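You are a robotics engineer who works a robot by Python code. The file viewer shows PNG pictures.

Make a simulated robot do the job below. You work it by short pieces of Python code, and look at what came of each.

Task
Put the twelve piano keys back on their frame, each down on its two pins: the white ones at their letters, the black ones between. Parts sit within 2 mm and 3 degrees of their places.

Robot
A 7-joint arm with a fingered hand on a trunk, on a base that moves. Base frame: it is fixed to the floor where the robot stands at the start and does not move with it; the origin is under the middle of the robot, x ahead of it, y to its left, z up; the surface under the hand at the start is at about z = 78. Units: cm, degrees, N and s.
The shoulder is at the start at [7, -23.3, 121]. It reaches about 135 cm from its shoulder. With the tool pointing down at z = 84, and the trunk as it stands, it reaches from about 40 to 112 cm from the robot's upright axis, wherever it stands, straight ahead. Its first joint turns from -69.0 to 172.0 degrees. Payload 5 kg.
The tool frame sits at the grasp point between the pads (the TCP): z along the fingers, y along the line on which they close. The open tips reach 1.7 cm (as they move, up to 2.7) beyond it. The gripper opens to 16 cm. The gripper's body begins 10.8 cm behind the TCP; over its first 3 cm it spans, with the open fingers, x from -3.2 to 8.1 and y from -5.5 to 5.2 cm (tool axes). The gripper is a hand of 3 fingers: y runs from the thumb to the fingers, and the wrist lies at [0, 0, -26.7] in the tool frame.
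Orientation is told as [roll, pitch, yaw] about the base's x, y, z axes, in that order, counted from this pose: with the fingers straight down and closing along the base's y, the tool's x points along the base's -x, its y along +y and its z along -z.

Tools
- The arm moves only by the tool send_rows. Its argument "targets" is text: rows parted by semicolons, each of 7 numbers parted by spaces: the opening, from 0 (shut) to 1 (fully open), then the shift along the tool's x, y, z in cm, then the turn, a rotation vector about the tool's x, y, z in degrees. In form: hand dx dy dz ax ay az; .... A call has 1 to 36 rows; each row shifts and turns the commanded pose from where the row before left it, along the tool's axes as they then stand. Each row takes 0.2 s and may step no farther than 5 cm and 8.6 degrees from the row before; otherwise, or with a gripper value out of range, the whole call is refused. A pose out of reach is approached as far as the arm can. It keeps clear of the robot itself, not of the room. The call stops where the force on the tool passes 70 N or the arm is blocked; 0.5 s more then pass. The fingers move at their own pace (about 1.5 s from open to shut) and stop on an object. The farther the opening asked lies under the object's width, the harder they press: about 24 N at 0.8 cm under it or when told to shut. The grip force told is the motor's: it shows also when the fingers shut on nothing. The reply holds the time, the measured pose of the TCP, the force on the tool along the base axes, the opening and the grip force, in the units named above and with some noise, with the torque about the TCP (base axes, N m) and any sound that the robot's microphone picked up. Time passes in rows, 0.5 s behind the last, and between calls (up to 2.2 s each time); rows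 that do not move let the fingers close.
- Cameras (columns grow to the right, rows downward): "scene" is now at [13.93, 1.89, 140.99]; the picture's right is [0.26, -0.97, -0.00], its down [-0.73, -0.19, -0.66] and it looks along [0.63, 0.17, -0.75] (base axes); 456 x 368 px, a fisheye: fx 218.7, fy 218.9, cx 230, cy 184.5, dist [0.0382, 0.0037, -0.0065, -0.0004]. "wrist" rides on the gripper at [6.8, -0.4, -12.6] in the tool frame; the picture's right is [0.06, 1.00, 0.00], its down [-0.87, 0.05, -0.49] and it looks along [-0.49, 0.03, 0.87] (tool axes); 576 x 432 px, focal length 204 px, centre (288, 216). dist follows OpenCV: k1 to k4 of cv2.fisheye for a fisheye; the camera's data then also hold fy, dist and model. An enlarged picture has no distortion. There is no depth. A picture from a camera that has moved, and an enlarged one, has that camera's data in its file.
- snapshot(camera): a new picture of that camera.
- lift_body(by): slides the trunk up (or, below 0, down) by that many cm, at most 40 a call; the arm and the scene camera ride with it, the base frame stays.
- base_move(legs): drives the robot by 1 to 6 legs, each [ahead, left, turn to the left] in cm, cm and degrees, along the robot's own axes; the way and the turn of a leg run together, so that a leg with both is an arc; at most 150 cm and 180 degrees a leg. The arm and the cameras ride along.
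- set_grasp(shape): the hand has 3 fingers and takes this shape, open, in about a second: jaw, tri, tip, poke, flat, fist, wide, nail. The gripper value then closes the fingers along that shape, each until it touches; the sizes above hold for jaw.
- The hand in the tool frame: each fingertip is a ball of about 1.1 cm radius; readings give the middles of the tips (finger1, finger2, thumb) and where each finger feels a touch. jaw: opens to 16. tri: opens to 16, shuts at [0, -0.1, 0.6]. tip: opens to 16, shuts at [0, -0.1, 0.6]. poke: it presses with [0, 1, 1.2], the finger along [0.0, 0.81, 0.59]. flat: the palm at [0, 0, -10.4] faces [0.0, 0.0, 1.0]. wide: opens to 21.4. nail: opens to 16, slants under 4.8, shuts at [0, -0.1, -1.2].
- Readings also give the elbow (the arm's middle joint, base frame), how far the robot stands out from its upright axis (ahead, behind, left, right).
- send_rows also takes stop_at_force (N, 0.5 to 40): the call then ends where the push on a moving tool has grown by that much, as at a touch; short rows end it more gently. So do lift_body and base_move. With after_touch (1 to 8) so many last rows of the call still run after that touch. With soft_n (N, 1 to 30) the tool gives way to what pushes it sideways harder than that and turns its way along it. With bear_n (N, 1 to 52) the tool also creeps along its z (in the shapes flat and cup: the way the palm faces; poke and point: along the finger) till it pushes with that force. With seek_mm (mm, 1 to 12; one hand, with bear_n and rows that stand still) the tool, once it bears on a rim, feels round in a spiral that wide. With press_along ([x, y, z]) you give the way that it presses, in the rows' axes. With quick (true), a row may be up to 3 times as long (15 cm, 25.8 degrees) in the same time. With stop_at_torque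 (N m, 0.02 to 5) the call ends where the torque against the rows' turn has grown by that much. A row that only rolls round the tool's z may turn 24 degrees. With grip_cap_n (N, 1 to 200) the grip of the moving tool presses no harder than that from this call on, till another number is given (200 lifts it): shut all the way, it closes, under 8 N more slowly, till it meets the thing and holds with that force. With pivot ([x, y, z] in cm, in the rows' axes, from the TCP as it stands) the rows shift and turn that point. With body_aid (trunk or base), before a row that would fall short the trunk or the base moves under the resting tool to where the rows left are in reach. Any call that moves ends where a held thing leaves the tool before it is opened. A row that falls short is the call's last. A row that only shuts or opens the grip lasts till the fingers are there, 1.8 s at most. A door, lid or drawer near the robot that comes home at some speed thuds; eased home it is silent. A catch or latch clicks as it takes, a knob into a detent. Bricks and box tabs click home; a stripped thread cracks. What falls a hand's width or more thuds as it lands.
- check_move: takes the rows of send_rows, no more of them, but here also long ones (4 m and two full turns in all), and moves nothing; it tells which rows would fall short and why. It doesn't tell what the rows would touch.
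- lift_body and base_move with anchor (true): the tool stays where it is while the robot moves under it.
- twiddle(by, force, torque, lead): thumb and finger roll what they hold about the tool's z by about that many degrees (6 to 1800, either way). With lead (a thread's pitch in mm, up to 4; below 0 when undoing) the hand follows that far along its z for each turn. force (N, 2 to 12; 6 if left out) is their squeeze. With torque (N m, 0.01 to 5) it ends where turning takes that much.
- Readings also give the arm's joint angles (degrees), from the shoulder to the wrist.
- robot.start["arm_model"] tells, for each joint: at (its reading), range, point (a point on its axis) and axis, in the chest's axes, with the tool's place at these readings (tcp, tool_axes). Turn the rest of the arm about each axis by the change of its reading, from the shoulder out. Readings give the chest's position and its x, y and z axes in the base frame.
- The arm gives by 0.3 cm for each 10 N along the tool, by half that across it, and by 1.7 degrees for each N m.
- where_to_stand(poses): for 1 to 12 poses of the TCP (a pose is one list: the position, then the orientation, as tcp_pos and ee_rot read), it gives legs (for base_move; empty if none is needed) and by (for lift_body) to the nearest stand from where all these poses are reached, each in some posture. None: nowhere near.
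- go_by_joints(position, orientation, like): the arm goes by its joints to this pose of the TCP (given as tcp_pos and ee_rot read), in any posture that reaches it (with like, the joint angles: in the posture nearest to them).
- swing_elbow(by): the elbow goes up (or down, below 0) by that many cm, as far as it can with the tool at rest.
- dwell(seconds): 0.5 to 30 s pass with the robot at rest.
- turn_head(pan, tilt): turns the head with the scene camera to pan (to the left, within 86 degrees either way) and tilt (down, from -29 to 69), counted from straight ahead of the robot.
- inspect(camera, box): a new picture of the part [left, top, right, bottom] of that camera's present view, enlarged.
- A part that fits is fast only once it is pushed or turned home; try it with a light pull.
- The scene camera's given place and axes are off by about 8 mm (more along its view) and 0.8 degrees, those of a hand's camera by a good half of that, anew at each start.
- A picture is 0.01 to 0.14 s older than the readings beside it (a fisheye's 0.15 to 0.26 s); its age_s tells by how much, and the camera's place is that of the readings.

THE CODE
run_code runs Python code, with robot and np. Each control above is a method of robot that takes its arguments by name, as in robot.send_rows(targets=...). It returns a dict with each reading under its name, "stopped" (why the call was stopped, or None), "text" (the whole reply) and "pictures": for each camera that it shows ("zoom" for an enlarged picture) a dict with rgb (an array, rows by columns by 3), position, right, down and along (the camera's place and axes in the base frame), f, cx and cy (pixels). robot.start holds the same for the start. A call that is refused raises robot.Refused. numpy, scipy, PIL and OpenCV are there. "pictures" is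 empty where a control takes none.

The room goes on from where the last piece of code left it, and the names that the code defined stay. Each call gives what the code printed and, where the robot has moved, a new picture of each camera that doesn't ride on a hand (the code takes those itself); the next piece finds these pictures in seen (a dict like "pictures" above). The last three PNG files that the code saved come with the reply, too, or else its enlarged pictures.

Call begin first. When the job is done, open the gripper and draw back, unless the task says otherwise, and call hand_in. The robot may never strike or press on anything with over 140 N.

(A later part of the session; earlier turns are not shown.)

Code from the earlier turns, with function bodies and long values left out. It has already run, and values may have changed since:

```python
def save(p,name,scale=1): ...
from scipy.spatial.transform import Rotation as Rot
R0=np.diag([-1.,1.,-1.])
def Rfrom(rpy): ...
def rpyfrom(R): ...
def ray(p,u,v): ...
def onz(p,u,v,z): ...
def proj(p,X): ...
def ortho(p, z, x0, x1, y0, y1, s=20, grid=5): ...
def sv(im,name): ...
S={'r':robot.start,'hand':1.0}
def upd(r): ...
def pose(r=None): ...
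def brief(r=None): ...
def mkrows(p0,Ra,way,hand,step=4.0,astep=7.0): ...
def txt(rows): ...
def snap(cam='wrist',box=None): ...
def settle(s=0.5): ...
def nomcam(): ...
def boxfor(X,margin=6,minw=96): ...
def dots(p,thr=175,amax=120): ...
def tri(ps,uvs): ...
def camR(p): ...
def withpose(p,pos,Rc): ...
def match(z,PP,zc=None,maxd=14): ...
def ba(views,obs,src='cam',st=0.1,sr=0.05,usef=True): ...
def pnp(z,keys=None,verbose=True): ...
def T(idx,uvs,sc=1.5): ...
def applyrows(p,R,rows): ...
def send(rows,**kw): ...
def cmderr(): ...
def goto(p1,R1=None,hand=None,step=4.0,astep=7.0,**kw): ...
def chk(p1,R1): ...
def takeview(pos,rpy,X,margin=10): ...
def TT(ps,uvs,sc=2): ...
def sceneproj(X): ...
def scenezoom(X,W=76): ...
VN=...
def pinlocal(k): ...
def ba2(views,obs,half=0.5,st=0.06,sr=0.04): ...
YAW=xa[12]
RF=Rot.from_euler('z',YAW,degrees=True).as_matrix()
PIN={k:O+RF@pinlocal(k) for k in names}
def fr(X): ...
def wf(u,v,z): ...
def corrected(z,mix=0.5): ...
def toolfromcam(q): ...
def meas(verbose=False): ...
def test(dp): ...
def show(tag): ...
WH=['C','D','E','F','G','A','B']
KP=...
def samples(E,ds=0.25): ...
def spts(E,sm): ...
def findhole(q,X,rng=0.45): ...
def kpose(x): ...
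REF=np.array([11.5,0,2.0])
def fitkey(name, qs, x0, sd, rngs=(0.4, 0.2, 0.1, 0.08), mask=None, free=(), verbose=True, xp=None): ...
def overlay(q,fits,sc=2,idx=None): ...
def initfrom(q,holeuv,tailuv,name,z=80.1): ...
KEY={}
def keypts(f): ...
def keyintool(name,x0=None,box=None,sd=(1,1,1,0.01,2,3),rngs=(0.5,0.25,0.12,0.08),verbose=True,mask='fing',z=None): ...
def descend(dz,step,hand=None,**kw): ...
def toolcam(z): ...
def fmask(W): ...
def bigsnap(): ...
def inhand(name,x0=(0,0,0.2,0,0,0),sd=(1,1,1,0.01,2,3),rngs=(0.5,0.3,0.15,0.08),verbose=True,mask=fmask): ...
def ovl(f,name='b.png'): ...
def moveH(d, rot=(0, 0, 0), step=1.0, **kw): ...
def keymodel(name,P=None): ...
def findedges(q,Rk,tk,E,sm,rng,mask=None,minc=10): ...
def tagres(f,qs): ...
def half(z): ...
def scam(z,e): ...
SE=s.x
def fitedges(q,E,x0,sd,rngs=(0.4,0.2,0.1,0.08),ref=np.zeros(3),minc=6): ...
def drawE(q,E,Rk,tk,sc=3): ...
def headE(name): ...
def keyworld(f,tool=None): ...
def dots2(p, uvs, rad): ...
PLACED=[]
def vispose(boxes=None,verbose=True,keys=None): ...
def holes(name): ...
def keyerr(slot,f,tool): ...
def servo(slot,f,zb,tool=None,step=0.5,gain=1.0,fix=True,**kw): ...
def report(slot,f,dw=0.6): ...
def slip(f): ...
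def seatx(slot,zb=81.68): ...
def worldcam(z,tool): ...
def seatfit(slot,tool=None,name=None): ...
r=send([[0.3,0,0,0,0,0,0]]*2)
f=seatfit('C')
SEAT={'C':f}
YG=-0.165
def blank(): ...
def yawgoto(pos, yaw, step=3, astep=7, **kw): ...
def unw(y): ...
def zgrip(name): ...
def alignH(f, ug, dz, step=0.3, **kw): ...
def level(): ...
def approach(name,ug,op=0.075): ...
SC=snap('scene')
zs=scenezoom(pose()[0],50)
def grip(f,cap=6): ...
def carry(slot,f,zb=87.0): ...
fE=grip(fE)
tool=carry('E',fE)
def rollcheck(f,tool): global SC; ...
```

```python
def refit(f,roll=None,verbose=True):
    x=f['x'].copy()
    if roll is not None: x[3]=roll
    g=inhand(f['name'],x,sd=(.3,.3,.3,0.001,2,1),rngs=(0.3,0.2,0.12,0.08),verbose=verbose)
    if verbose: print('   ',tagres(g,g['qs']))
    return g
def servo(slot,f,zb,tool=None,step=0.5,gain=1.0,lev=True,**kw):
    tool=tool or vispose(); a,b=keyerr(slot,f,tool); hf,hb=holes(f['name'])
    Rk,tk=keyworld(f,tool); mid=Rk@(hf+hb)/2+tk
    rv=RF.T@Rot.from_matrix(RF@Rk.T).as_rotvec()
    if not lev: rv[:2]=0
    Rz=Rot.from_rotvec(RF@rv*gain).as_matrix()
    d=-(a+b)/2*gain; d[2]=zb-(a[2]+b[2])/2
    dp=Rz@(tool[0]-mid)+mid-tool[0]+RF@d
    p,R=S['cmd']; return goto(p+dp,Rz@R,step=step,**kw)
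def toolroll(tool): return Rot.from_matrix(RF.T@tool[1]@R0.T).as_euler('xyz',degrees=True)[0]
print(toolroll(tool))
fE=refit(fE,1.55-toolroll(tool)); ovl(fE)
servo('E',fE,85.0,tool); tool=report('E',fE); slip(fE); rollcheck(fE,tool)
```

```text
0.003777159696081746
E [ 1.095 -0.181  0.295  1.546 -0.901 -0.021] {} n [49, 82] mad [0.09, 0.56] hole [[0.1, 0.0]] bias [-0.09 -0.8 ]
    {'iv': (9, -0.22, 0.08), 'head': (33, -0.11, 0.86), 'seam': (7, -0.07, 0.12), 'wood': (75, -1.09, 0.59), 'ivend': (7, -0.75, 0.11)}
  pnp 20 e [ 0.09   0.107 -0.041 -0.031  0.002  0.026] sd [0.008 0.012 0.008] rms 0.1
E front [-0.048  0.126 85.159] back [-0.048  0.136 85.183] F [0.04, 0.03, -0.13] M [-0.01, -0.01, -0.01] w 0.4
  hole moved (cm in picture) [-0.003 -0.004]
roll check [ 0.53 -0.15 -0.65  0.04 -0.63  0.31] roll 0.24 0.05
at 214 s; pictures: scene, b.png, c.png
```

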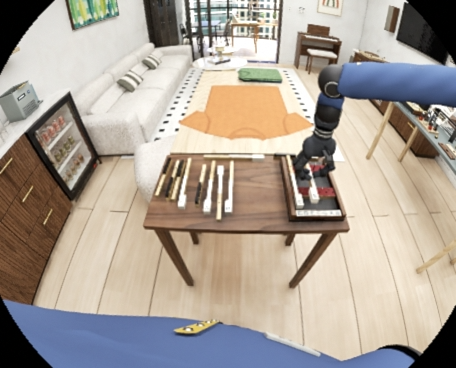

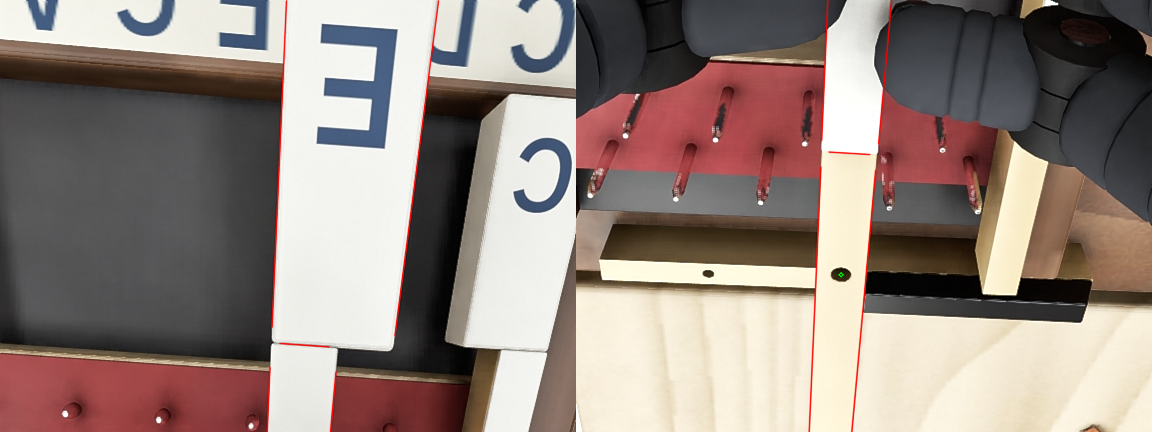

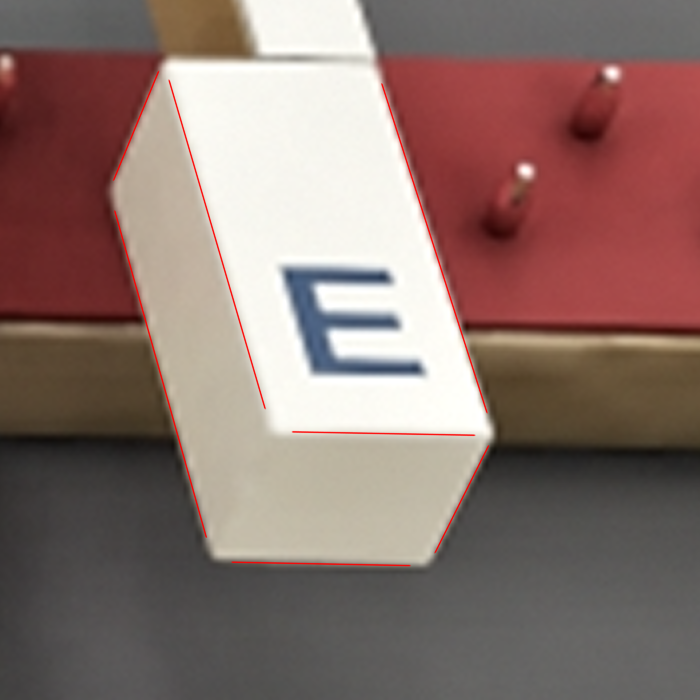

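```python
def lineup(slot,f,zb,tool,tol=0.06,n=5,which=(0,1)):
    for i in range(n):
        ab=keyerr(slot,f,tool)
        if max(np.abs(ab[j][:2]).max() for j in which)<tol and abs(ab[1][2]-zb)<0.25: return tool,True
        servo(slot,f,zb,tool,step=0.2); tool=report(slot,f)
    ab=keyerr(slot,f,tool)
    return tool,max(np.abs(ab[j][:2]).max() for j in which)<tol*1.5
def insert(slot,f,tool,zrel=82.15):
    tool,ok=lineup(slot,f,84.55,tool); assert ok,'not lined up'
    d=slip(f); assert d is not None and np.abs(d).max()<0.05,'moved in hand'
    servo(slot,f,83.7,tool,step=0.1,stop_at_force=2.5); tool=report(slot,f); d=slip(f); assert d is not None and abs(d[1])<0.12,'caught on back pin'
    servo(slot,f,83.0,tool,step=0.1,stop_at_force=2.5); tool=report(slot,f); d=slip(f); assert d is not None and abs(d[1])<0.15,'caught'
    tool,ok=lineup(slot,f,83.0,tool,tol=0.08,n=2,which=(0,))
    servo(slot,f,zrel,tool,step=0.1,stop_at_force=2.5); tool=report(slot,f); slip(f)
    g=refit(f); a,b=keyerr(slot,g,tool); print('  refit front',np.round(a,2),'back',np.round(b,2)); ovl(g)
    return tool,g
tool,g=insert('E',fE,tool)
zs=scenezoom(wf(2,-5,83),60); save(zs,'a.png',2)
```

```text
pnp 20 e [ 0.043 -0.097 -0.053 -0.013  0.028  0.114] sd [0.009 0.011 0.008] rms 0.22
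E front [ 0.005 -0.045 84.59 ] back [ 0.005 -0.033 84.614] F [-0.31, -0.21, -0.38] M [0.01, 0.0, -0.03] w 0.4
  hole moved (cm in picture) [-0.003 -0.005]
  pnp 17 e [ 0.085  0.    -0.006 -0.015  0.014  0.008] sd [0.008 0.01  0.008] rms 0.1
E front [-0.008  0.062 83.695] back [-0.009  0.074 83.718] F [-0.25, 0.08, -0.69] M [0.0, 0.0, 0.03] w 0.36
  hole moved (cm in picture) [ 0.04 -0.17]
Traceback (most recent call last):
  File "code38", line 18, in <module>
    tool,g=insert('E',fE,tool)
           ~~~~~~^^^^^^^^^^^^^
  File "code38", line 12, in insert
    servo(slot,f,83.7,tool,step=0.1,stop_at_force=2.5); tool=report(slot,f); d=slip(f); assert d is not None and abs(d[1])<0.12,'caught on back pin'
                                                                                               ^^^^^^^^^^^^^^^^^^^^^^^^^^^^^^^^
AssertionError: caught on back pin
at 218 s; pictures: scene, 335_zoom.png, 338_zoom.png, 339_zoom.png
```

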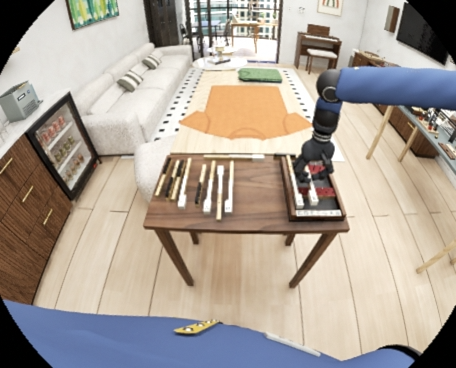

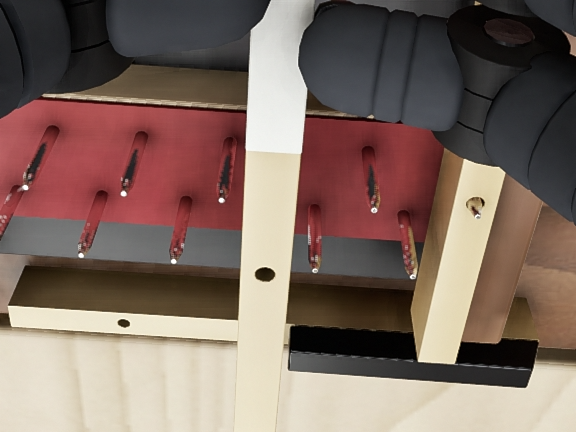

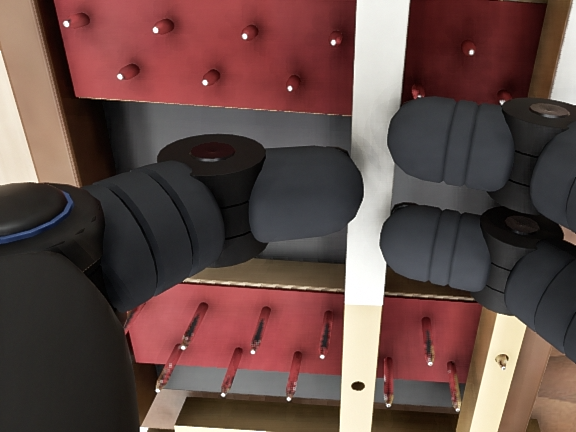

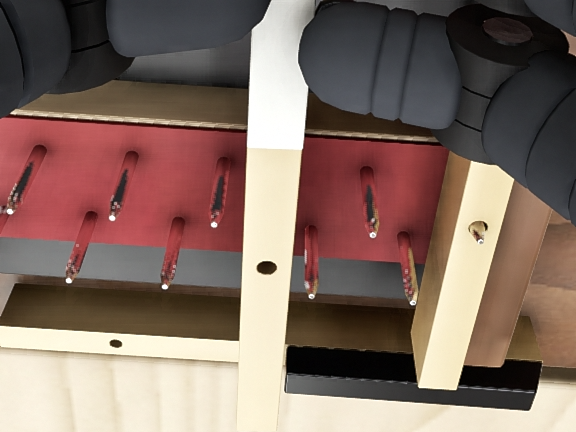

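```python
r=settle(1.0); print(r.get('touch'),r['fingertips'],r['grasp_force'],r['width'],r['mean force'])
ro=rollcheck(fE,tool)
g=refit(fE,ro-toolroll(tool)); ovl(g); a,b=keyerr('E',g,tool); print(np.round(a,3),np.round(b,3))
zs=scenezoom(wf(8,-5,84),40); save(zs,'a.png',2)
```

```text
[[1.47, 0.48, -0.21], [-1.58, 0.45, -0.18], [0.13, -0.68, -0.17]] [[1.51, 1.22, -1.06], [-1.47, 1.24, -1.1], [-0.05, -1.46, -1.3]] 5.6 0.33 [-0.02, -0.22, -0.23]
roll check [ 2.67 -0.92 -3.29 -0.11  0.81  3.37] roll 0.09 0.26
E [ 1.094 -0.179  0.231  1.434 -0.109  0.095] {} n [49, 81] mad [0.11, 0.2] hole [[0.1, -0.0]] bias [-0.03 -0.21]
    {'iv': (9, -0.2, 0.23), 'head': (33, -0.02, 0.41), 'seam': (7, -0.07, 0.13), 'wood': (74, -0.13, 0.72), 'ivend': (7, -0.2, 0.22)}
[-0.076  0.116 85.151] [-0.077  0.146 85.015]
at 219 s; pictures: scene, c.png, b.png, a.png
```

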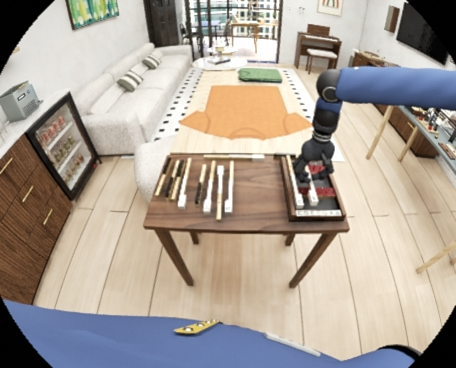

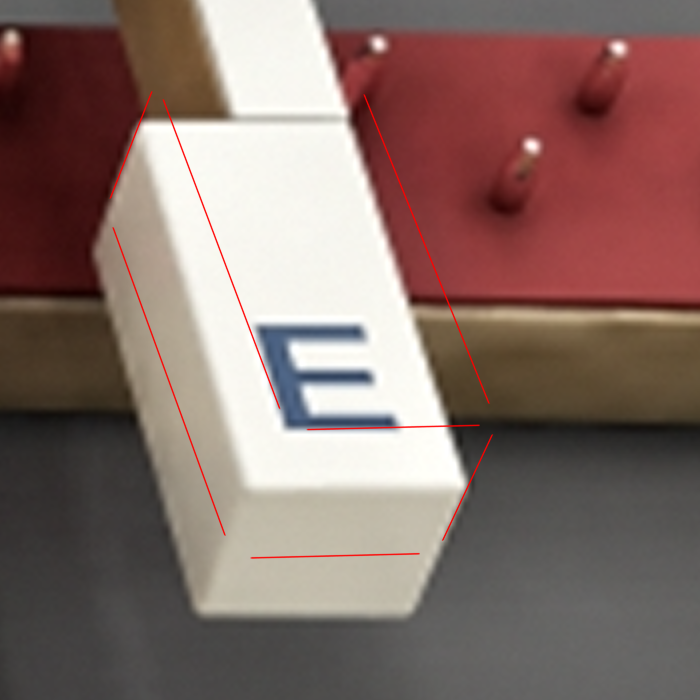

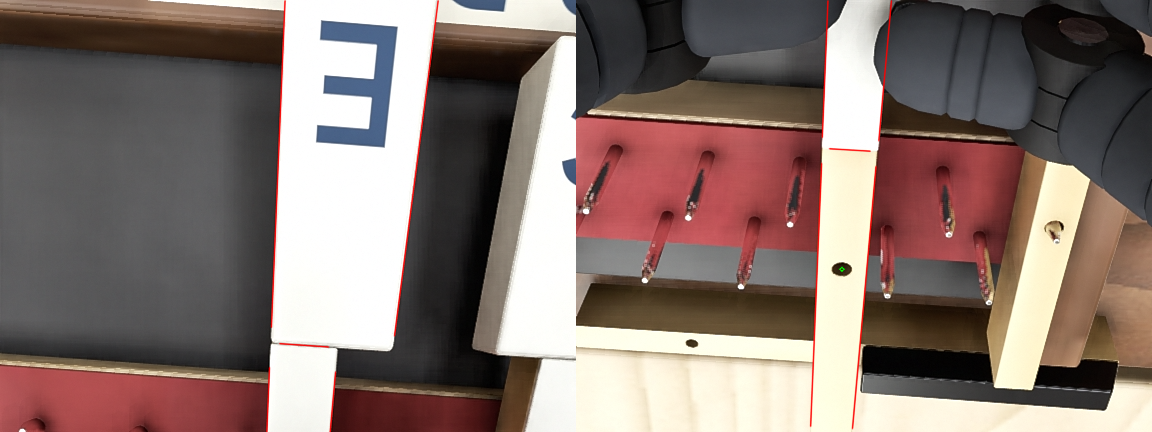

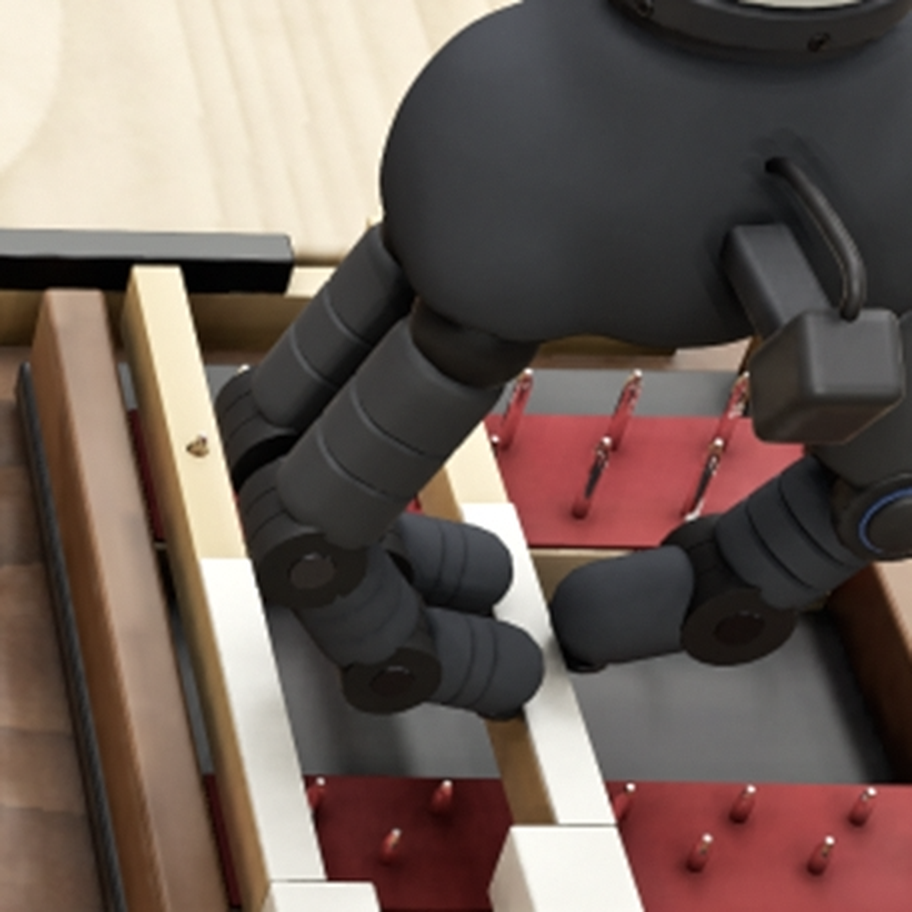

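```python
tool=vispose()
ro=rollcheck(g,tool)
g=refit(g,ro-toolroll(tool)); a,b=keyerr('E',g,tool); print(np.round(a,3),np.round(b,3))
```

```text
pnp 17 e [ 0.085 -0.    -0.007 -0.014  0.008  0.002] sd [0.008 0.011 0.009] rms 0.17
roll check [ 0.56 -0.16 -0.66 -1.43 -0.81  0.42] roll -1.76 0.11
E [ 1.092 -0.181  0.242  0.01  -0.027  0.104] {} n [49, 78] mad [0.09, 0.18] hole [[0.1, -0.1]] bias [ 0.01 -0.16]
    {'iv': (9, -0.13, 0.12), 'head': (33, 0.05, 0.35), 'seam': (7, 0.01, 0.13), 'wood': (71, -0.12, 0.71), 'ivend': (7, -0.3, 0.15)}
[-0.04  -0.001 83.709] [-0.041  0.03  83.556]
at 219 s; pictures: c.png
```

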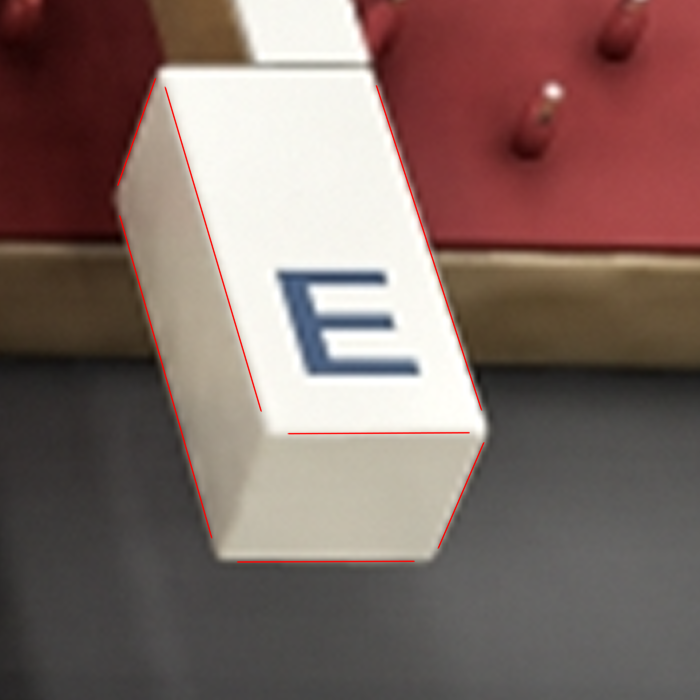

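```python
def fullfit(slot,f,tool,roll=True):
    ro=rollcheck(f,tool)-toolroll(tool) if roll else None
    g=refit(f,ro); a,b=keyerr(slot,g,tool); print('  now front',np.round(a,3),'back',np.round(b,3)); return g
fE=g
servo('E',fE,83.0,tool,step=0.1,stop_at_force=2.5); tool=report('E',fE); slip(fE); fE=fullfit('E',fE,tool)
```

```text
pnp 16 e [ 0.071 -0.036  0.003 -0.013  0.064 -0.042] sd [0.009 0.01  0.01 ] rms 0.1
E front [-0.059  0.035 83.058] back [-0.059  0.049 82.96 ] F [0.27, -0.1, -0.18] M [-0.01, 0.0, -0.03] w 0.33
  hole moved (cm in picture) [-0.015  0.031]
roll check [ 0.42 -0.1  -0.59 -0.08 -0.81  0.11] roll 0.17 0.06
E [ 1.092 -0.182  0.242 -0.068 -0.29   0.044] {} n [49, 80] mad [0.07, 0.18] hole [[0.2, -0.1]] bias [ 0.03 -0.17]
    {'iv': (9, -0.07, 0.12), 'head': (33, 0.07, 0.09), 'seam': (7, 0.04, 0.12), 'wood': (73, -0.12, 0.53), 'ivend': (7, -0.43, 0.12)}
  now front [-0.05   0.036 83.04 ] back [-0.05   0.037 82.994]
at 221 s; pictures: scene, c.png
```

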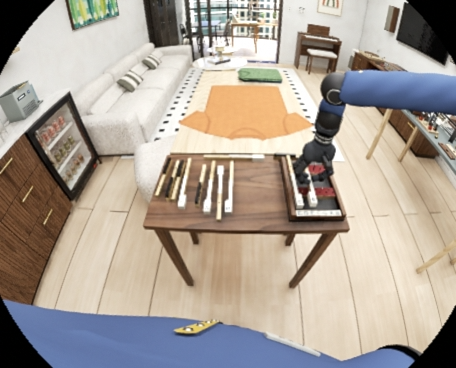

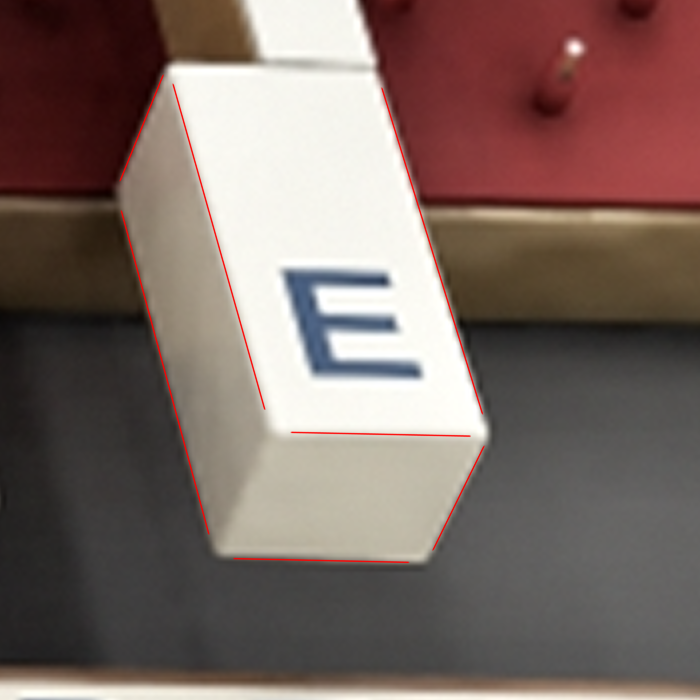

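```python
servo('E',fE,82.12,tool,step=0.1,stop_at_force=2.5); tool=report('E',fE); slip(fE); fE=fullfit('E',fE,tool,roll=False)
a,b=keyerr('E',fE,tool); assert a[2]<82.4 and b[2]<82.4
def release(slot,op=0.09):
    r=send([[op,0,0,0,0,0,0]]*3); print('released',r['width'],r.get('touch'),r['mean force'])
    p,R=S['cmd']; goto(p+[0,0,3.0],Rfrom([0,0,YAW]),step=0.5); send([[0.3,0,0,0,0,0,0]]*2); settle()
    if slot not in PLACED: PLACED.append(slot)
    f=seatfit(slot); SEAT[slot]=f; sv(overlay(f['q'],[f],1.5),'a.png')
    zs=scenezoom(wf(3,-7.5,83),70); save(zs,'b.png',2); return f
f=release('E')
```

```text
STOP stopped in row 9: the force on the tool changed by as much as was asked; the commanded pose now lies on the row's line, as far along as the tool got
  pnp 17 e [ 0.123  0.041 -0.02   0.011  0.037  0.049] sd [0.008 0.01  0.008] rms 0.2
E front [ 0.022  0.031 82.37 ] back [ 0.022  0.035 82.422] F [0.02, -0.28, -0.5] M [0.0, 0.0, -0.06] w 0.33
  hole moved (cm in picture) [-0.001  0.001]
E [ 1.092 -0.182  0.241 -0.068 -0.279  0.061] {} n [49, 77] mad [0.07, 0.1] hole [[0.1, -0.1]] bias [ 0.02 -0.06]
    {'iv': (9, -0.05, 0.1), 'head': (33, 0.06, 0.11), 'seam': (7, 0.01, 0.11), 'wood': (71, -0.06, 0.8), 'ivend': (6, -0.3, 0.16)}
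  now front [ 0.022  0.03  82.37 ] back [ 0.021  0.038 82.42 ]
Traceback (most recent call last):
  File "code42", line 3, in <module>
    a,b=keyerr('E',fE,tool); assert a[2]<82.4 and b[2]<82.4
                                    ^^^^^^^^^^^^^^^^^^^^^^^
AssertionError
at 224 s; pictures: scene, 365_zoom.png, 366_zoom.png, 367_zoom.png
```

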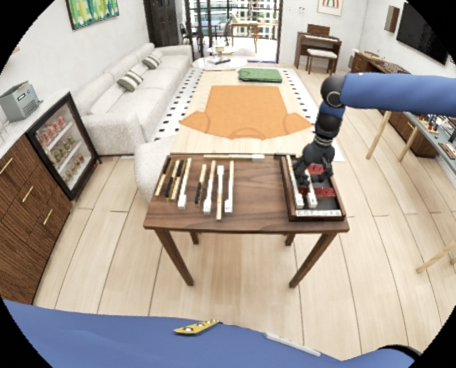

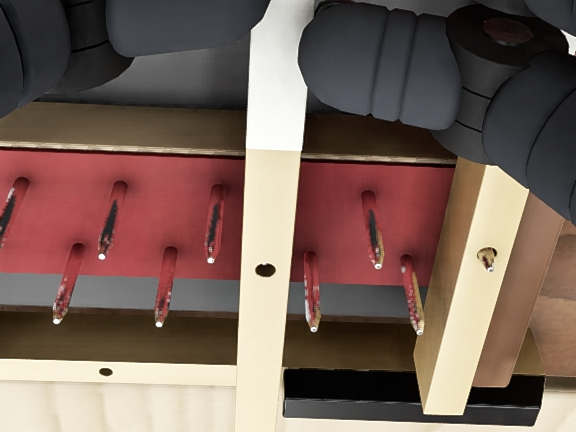

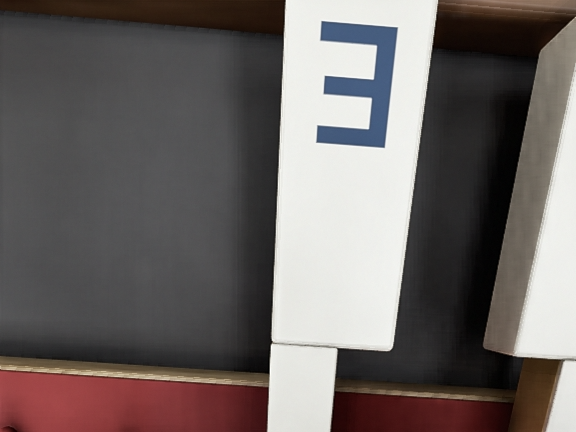

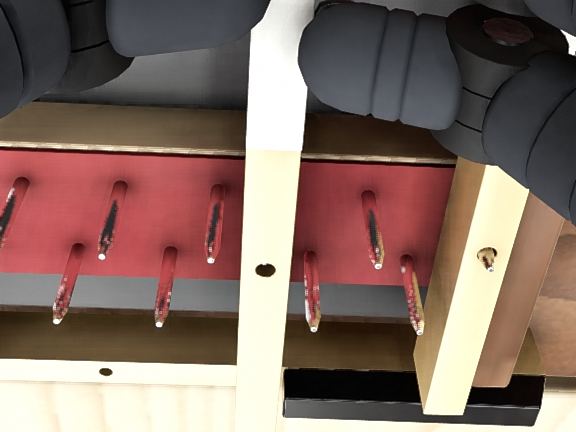

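```python
def release(slot,op=0.09):
    r=send([[op,0,0,0,0,0,0]]*3); print('released',r['width'],r.get('touch'),r['mean force'])
    p,R=S['cmd']; goto(p+[0,0,3.0],Rfrom([0,0,YAW]),step=0.5); send([[0.3,0,0,0,0,0,0]]*2); settle()
    if slot not in PLACED: PLACED.append(slot)
    f=seatfit(slot); SEAT[slot]=f; sv(overlay(f['q'],[f],1.5),'a.png')
    zs=scenezoom(wf(3,-7.5,83),70); save(zs,'b.png',2); return f
servo('E',fE,82.15,tool,step=0.1,stop_at_force=4); tool=report('E',fE); slip(fE)
a,b=keyerr('E',fE,tool); assert a[2]<82.35 and b[2]<82.35
f=release('E')
```

```text
pnp 18 e [ 0.113 -0.033 -0.008 -0.049  0.088  0.023] sd [0.008 0.011 0.01 ] rms 0.15
E front [ 0.01  -0.089 82.165] back [ 0.01  -0.076 82.204] F [0.03, 0.45, -0.52] M [-0.02, 0.0, 0.0] w 0.33
  hole moved (cm in picture) [ 0.008 -0.005]
released 1.32 None [0.07, 0.06, -0.29]
  pnp 20 e [ 0.045 -0.108 -0.012  0.021  0.094 -0.033] sd [0.011 0.012 0.01 ] rms 0.27
seat E front [-0.02  0.02 81.64] back [-0.02 -0.03 81.67] {'wood': (77, 0.23, 0.12), 'iv': (74, 0.28, 0.11), 'front': (11, 0.21, 0.11), 'head': (36, 0.35, 0.09), 'seam': (7, -0.1, 0.2), 'tail': (2, -0.04, 0.1), 'ivend': (4, 0.58, 0.12)}
at 230 s; pictures: scene, a.png, b.png
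```

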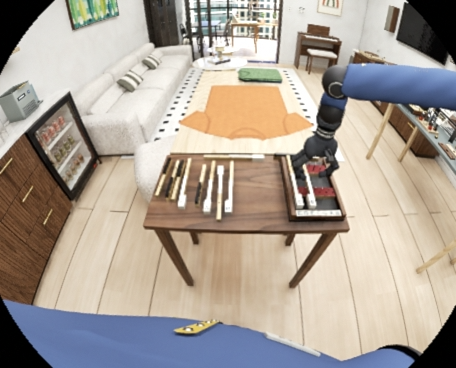

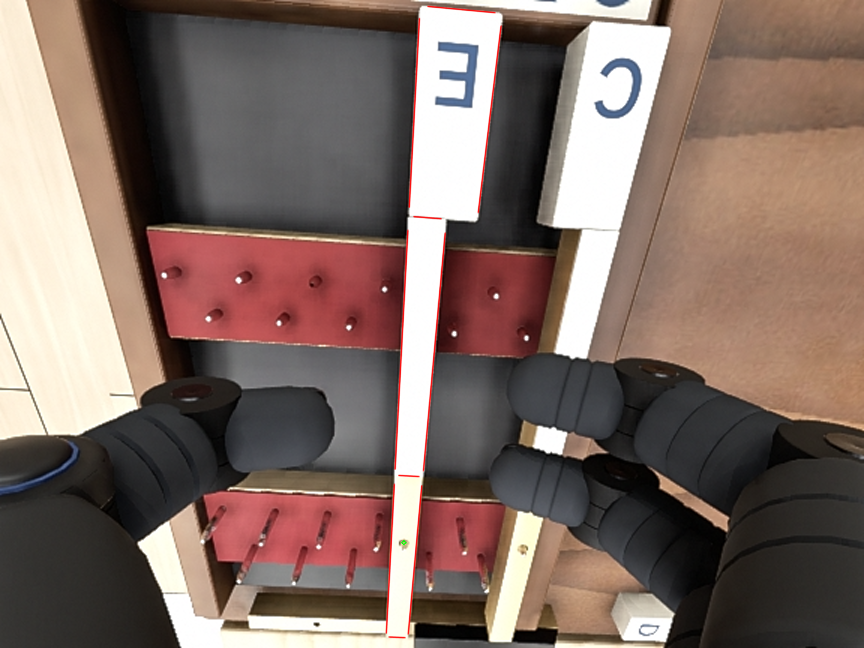

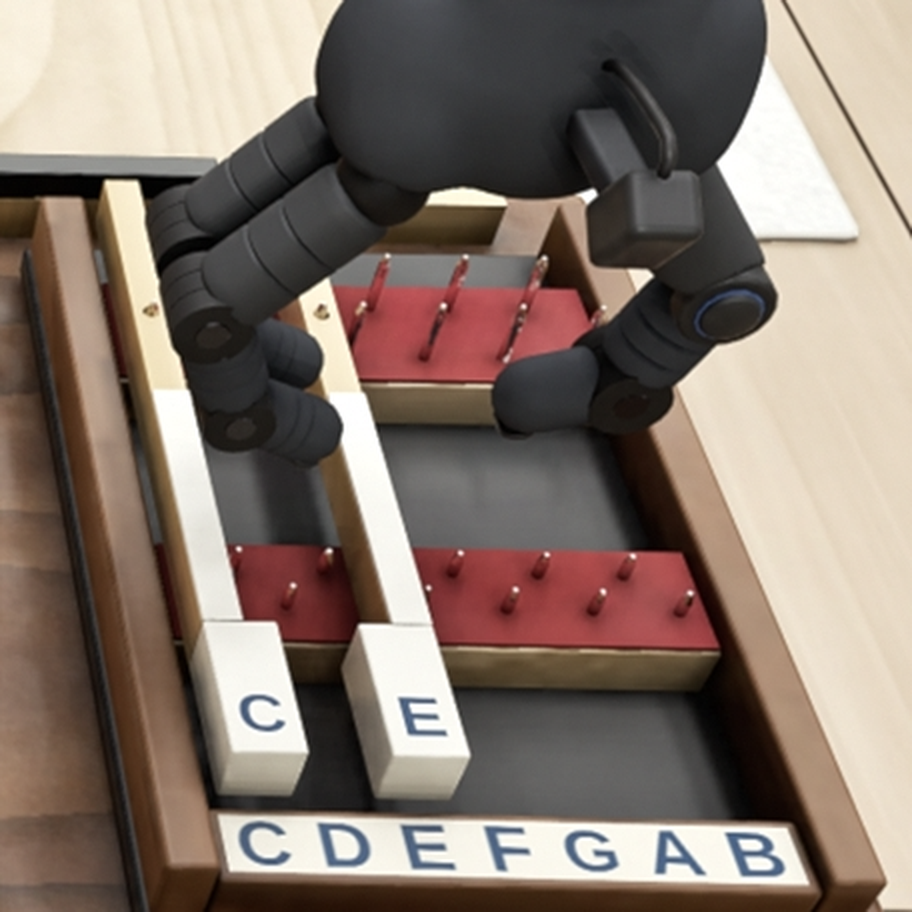

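```python
def zgrip(name): return 0.35 if name in WH else 0.35+0.2-(KP['ebz']-2.0)
fB=approach('B',11.2)
fB=grip(fB,8)
tool=carry('B',fB)
fB=fullfit('B',fB,tool); ovl(fB)
```

```text
B [ 0.077  0.08  -4.037  0.145 -0.11   0.036] {} n [210] mad [0.08] hole [[-0.0, -0.0]] bias [0.09]
B [ 0.349 -0.193 -0.567  0.    -0.127  0.027] {} n [52, 87] mad [0.12, 0.08] hole [[0.1, 0.2]] bias [ 0.04 -0.07]
B [ 0.375 -0.266  0.316  0.    -0.111  0.026] {} n [49, 87] mad [0.11, 0.09] hole [[0.1, 0.1]] bias [ 0.04 -0.09]
  grip point [ 0.075 -0.101 -0.034] touch None F [0.02, -0.13, -0.09] w 1.15 [-0.2, 0.1, 13.0]
B [ 0.404 -0.163  0.418  0.    -0.124  0.026] {} n [49, 87] mad [0.07, 0.08] hole [[0.1, 0.1]] bias [ 0.04 -0.05]
  grip point [0.104 0.001 0.067] touch None F [-0.09, -0.37, -0.37] w 1.15 [-0.2, 0.1, 13.0]
B [ 0.278 -0.059  0.421  0.    -0.111  0.033] {} n [49, 87] mad [0.1, 0.09] hole [[0.1, 0.1]] bias [ 0.03 -0.12]
  grip point [-0.022  0.106  0.071] touch None F [0.27, -0.11, -0.14] w 1.15 [-0.2, 0.2, 13.0]
closed w 0.5 g 8.1 touch [[1.37, 0.54, -0.37], [-1.58, 0.64, -0.42], [0.16, -0.69, -0.2]] [-0.03, 0.31, 0.84]
B [ 0.263 -0.131  0.389 -0.    -0.077  0.127] {} n [49, 87] mad [0.2, 0.17] hole [[-0.5, -0.0]] bias [1.13 0.3 ]
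  lifted 0.48 [0.1, -0.13, -0.31] {'iv': (15, -1.98, 1.76), 'head': (27, 1.14, 0.18), 'seam': (7, 1.09, 0.18), 'wood': (80, 0.31, 0.49), 'tail': (7, 0.41, 0.54)}
  pnp 11 e [ 0.103  0.001  0.002  0.004 -0.006 -0.02 ] sd [0.012 0.012 0.011] rms 0.06
B front [ 0.284 -0.07  86.972] back [ 0.284 -0.038 86.979] F [0.03, 0.11, -0.45] M [0.03, -0.01, 0.04] w 0.41
  hole moved (cm in picture) [-0.027  0.019]
roll check [ 0.76 -0.3  -0.92  2.3  -1.05  0.18] roll 1.83 0.12
B [ 0.286 -0.133  0.343  2.297 -0.528 -0.049] {} n [49, 81] mad [0.09, 0.54] hole [[0.0, 0.2]] bias [ 0.03 -0.83]
    {'iv': (15, -0.08, 0.09), 'head': (27, 0.12, 0.1), 'seam': (7, 0.1, 0.11), 'wood': (78, -1.09, 0.6), 'tail': (3, -0.08, 0.18)}
  now front [ 0.322  0.02  86.895] back [ 0.322  0.017 86.993]
at 257 s; pictures: scene, a.png, c.png, b.png
```

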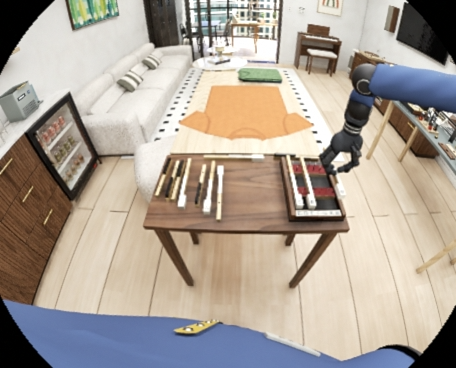

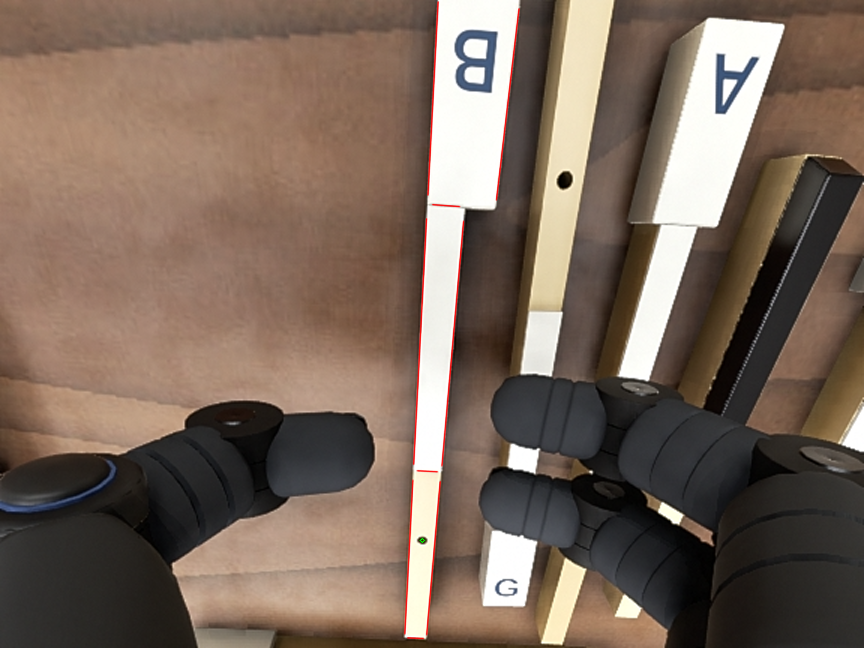

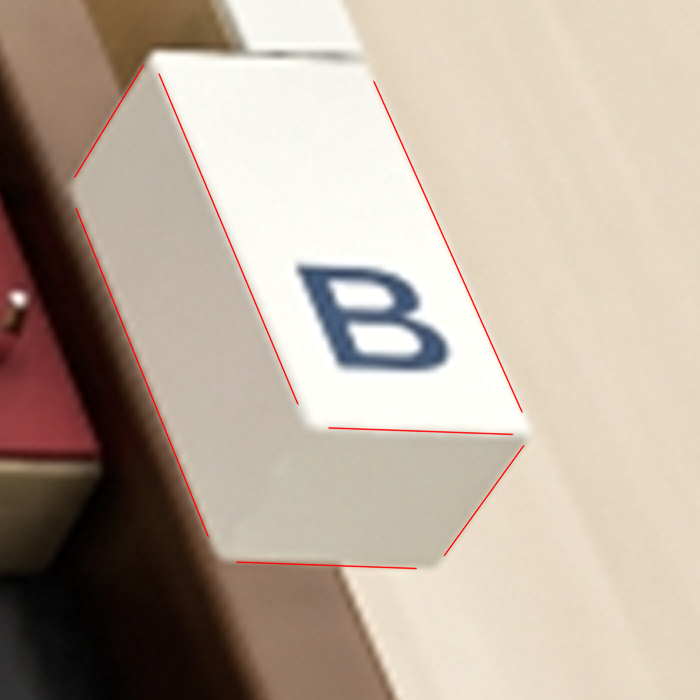

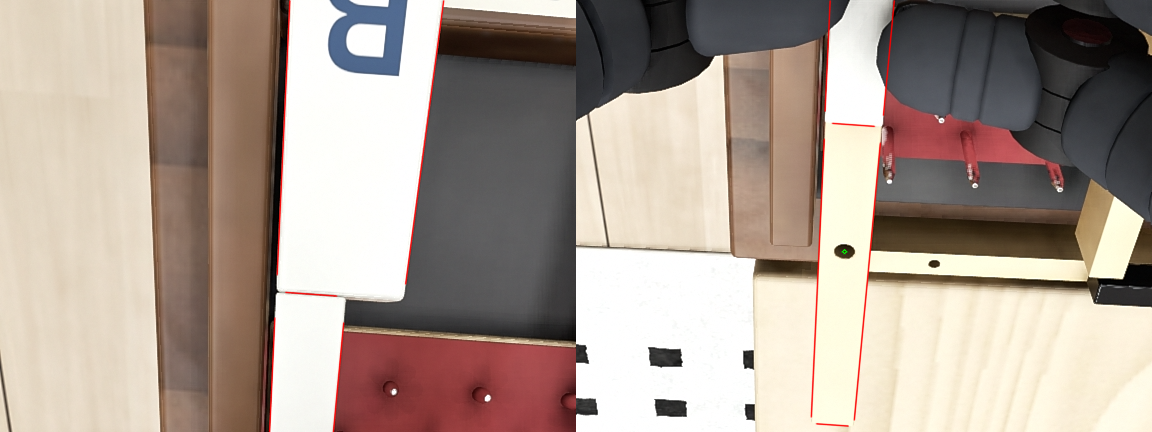

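```python
def vispose_q():
    return vispose(verbose=False)
def look(slot,f,roll=True):
    r=settle(0.6); tool=vispose(verbose=False); ro=None; mad=None
    a0,b0=keyerr(slot,f,tool)
    if roll:
        import io,contextlib
        with contextlib.redirect_stdout(io.StringIO()): ro=rollcheck(f,tool)-toolroll(tool)
        if abs(ro-f['x'][3])>4: print('  roll jump',ro); ro=None
    g=refit(f,ro,verbose=False); a,b=keyerr(slot,g,tool)
    Rk,tk=keyworld(g,tool); hd=fr(Rk@np.array([0,0,0.])+tk)[1]-VN[slot]
    print(slot,'pins',len(S['vis']['used']),'sd',np.round(S['vis']['sd'][:2],3),'front',np.round(a,2),'back',np.round(b,2),'nose v %.2f'%hd,'| inhand',np.round(g['x'],2),'F',r['mean force'],'w',r['width'],'dz',np.round([a[2]-a0[2],b[2]-b0[2]],2))
    S['tool']=tool; S['f']=g; S['dz']=(a[2]-a0[2],b[2]-b0[2]); S['err']=(a,b,hd); S['F']=np.array(r['mean force'])
    return tool,g
def stage(slot,zb,tol=None,n=3,step=0.1,roll=True):
    f=S['f']
    servo(slot,f,zb,S['tool'],step=step,stop_at_force=4); look(slot,f,roll)
    assert max(S['dz'])<0.15 and S['F'][2]<1.5,'key is held up'
    if tol:
        for i in range(n):
            a,b,hd=S['err']
            if max(abs(a[:2]).max(),abs(b[:2]).max(),abs(hd)*0.8)<tol and abs(b[2]-zb)<0.2: break
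            f=S['f']; servo(slot,f,zb,S['tool'],step=step,stop_at_force=4); look(slot,f,roll)
            assert max(S['dz'])<0.15 and S['F'][2]<1.5,'key is held up'
    a,b,hd=S['err']; assert max(abs(a[:2]).max(),abs(b[:2]).max())<0.17 or zb>84.8,'off line'
S['tool'],S['f']=tool,fB
stage('B',85.2,step=0.4); stage('B',84.5,0.06,4); stage('B',83.6); stage('B',82.95,0.08,2); stage('B',82.15)
ovl(S['f'])
```

```text
B pins 13 sd [0.012 0.011] front [-0.18 -0.07 85.22] back [-0.18 -0.07 85.24] nose v -0.07 | inhand [ 0.29 -0.11  0.35 -0.74 -0.55 -0.05] F [-0.38, -0.55, -0.68] w 0.38 dz [0.01 0.01]
B pins 12 sd [0.011 0.01 ] front [-0.05 -0.03 84.58] back [-0.06 -0.02 84.53] nose v -0.03 | inhand [ 0.29 -0.11  0.36 -0.94 -0.52 -0.05] F [0.33, -0.2, -0.43] w 0.38 dz [0.01 0.  ]
STOP stopped in row 9: the force on the tool changed by as much as was asked; the commanded pose now lies on the row's line, as far along as the tool got
B pins 12 sd [0.01 0.01] front [ 0.12 -0.13 83.94] back [ 0.12 -0.13 84.07] nose v -0.14 | inhand [ 0.28 -0.1   0.4  -1.39 -1.26 -0.06] F [-3.0, -0.37, 0.36] w 0.39 dz [-0.01  0.14]
STOP stopped in row 5: the force on the tool changed by as much as was asked; the commanded pose now lies on the row's line, as far along as the tool got
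  roll jump -5.507434765250453
B pins 11 sd [0.01 0.01] front [ 0.06 -0.17 83.46] back [ 0.04 -0.04 83.97] nose v -0.25 | inhand [ 0.19 -0.14  0.34 -1.39 -2.89  0.48] F [-5.01, -0.56, 1.27] w 0.38 dz [-0.17  0.16]
Traceback (most recent call last):
  File "code45", line 28, in <module>
    stage('B',85.2,step=0.4); stage('B',84.5,0.06,4); stage('B',83.6); stage('B',82.95,0.08,2); stage('B',82.15)
                                                                       ~~~~~^^^^^^^^^^^^^^^^^^
  File "code45", line 19, in stage
    assert max(S['dz'])<0.15 and S['F'][2]<1.5,'key is held up'
           ^^^^^^^^^^^^^^^^^^^^^^^^^^^^^^^^^^^
AssertionError: key is held up
at 266 s; pictures: scene, c.png
```

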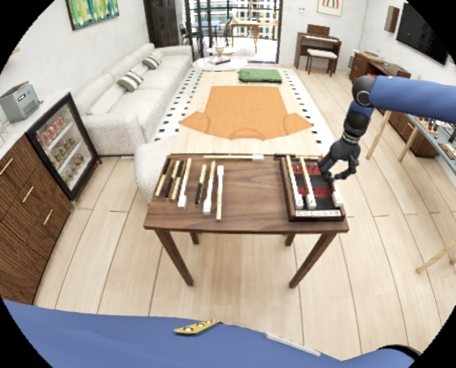

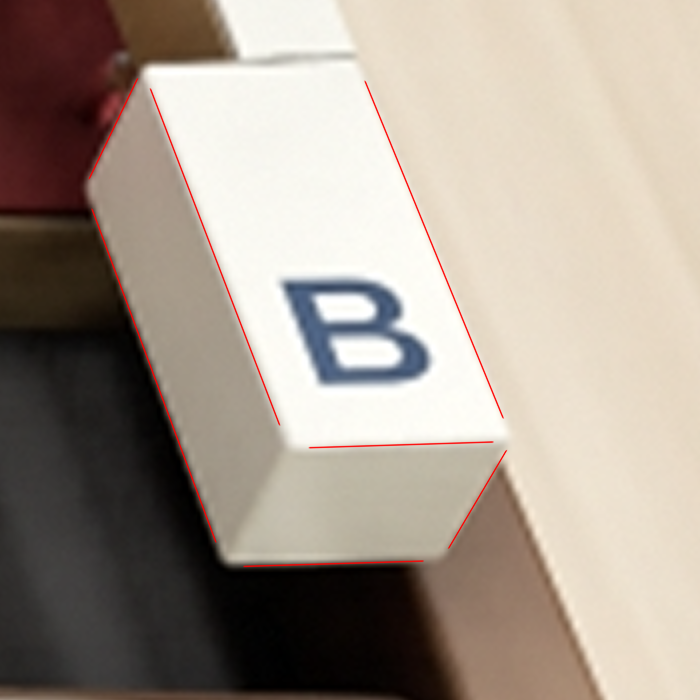

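```python
p,R=S['cmd']; goto(p+RF@np.array([-0.08,0,0.9]),step=0.15); r=settle(); print(r['mean force'],r.get('touch'),r['width'])
tool=vispose(); f=refit(S['f']); f=fullfit('B',f,tool); f=fullfit('B',f,tool); ovl(f); S['tool'],S['f']=tool,f
print(S['r']['ee_rot'])
```

```text
[-0.1, 0.14, -0.33] [[1.3, 0.6, -0.11], [-1.55, 0.5, -0.27], [0.15, -0.57, -0.18]] 0.41
  pnp 13 e [ 0.085 -0.016 -0.03  -0.008  0.007  0.04 ] sd [0.01 0.01 0.01] rms 0.12
B [ 0.23  -0.115  0.383 -1.391 -1.132  0.491] {} n [50, 78] mad [0.18, 0.99] hole [[-0.2, -0.0]] bias [ 1.35 -0.21]
    {'iv': (16, 1.51, 0.19), 'head': (27, 1.26, 0.24), 'seam': (7, 1.24, 0.14), 'wood': (78, -0.03, 1.53)}
roll check [ 0.74 -0.26 -0.93 -2.1  -1.06  0.32] roll -2.15 0.13
B [ 0.234 -0.12   0.43  -3.492 -0.74   0.524] {} n [50, 77] mad [0.17, 0.8] hole [[-0.2, -0.0]] bias [ 1.2  -0.09]
    {'iv': (16, 1.41, 0.13), 'head': (27, 1.11, 0.2), 'seam': (7, 1.08, 0.14), 'wood': (77, 0.12, 1.44)}
  now front [ 0.041 -0.133 84.546] back [ 0.04  -0.01  84.612]
roll check [ 0.73 -0.25 -1.05 -0.01 -1.45  0.28] roll -2.16 0.14
B [ 0.234 -0.12   0.431 -3.5   -0.732  0.524] {} n [50, 77] mad [0.16, 0.8] hole [[-0.2, -0.0]] bias [ 1.19 -0.09]
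    {'iv': (16, 1.41, 0.13), 'head': (27, 1.11, 0.2), 'seam': (7, 1.07, 0.14), 'wood': (77, 0.11, 1.45)}
  now front [ 0.041 -0.133 84.547] back [ 0.04  -0.01  84.612]
[1.2, 0.4, 13.0]
at 269 s; pictures: scene, c.png, b.png
```

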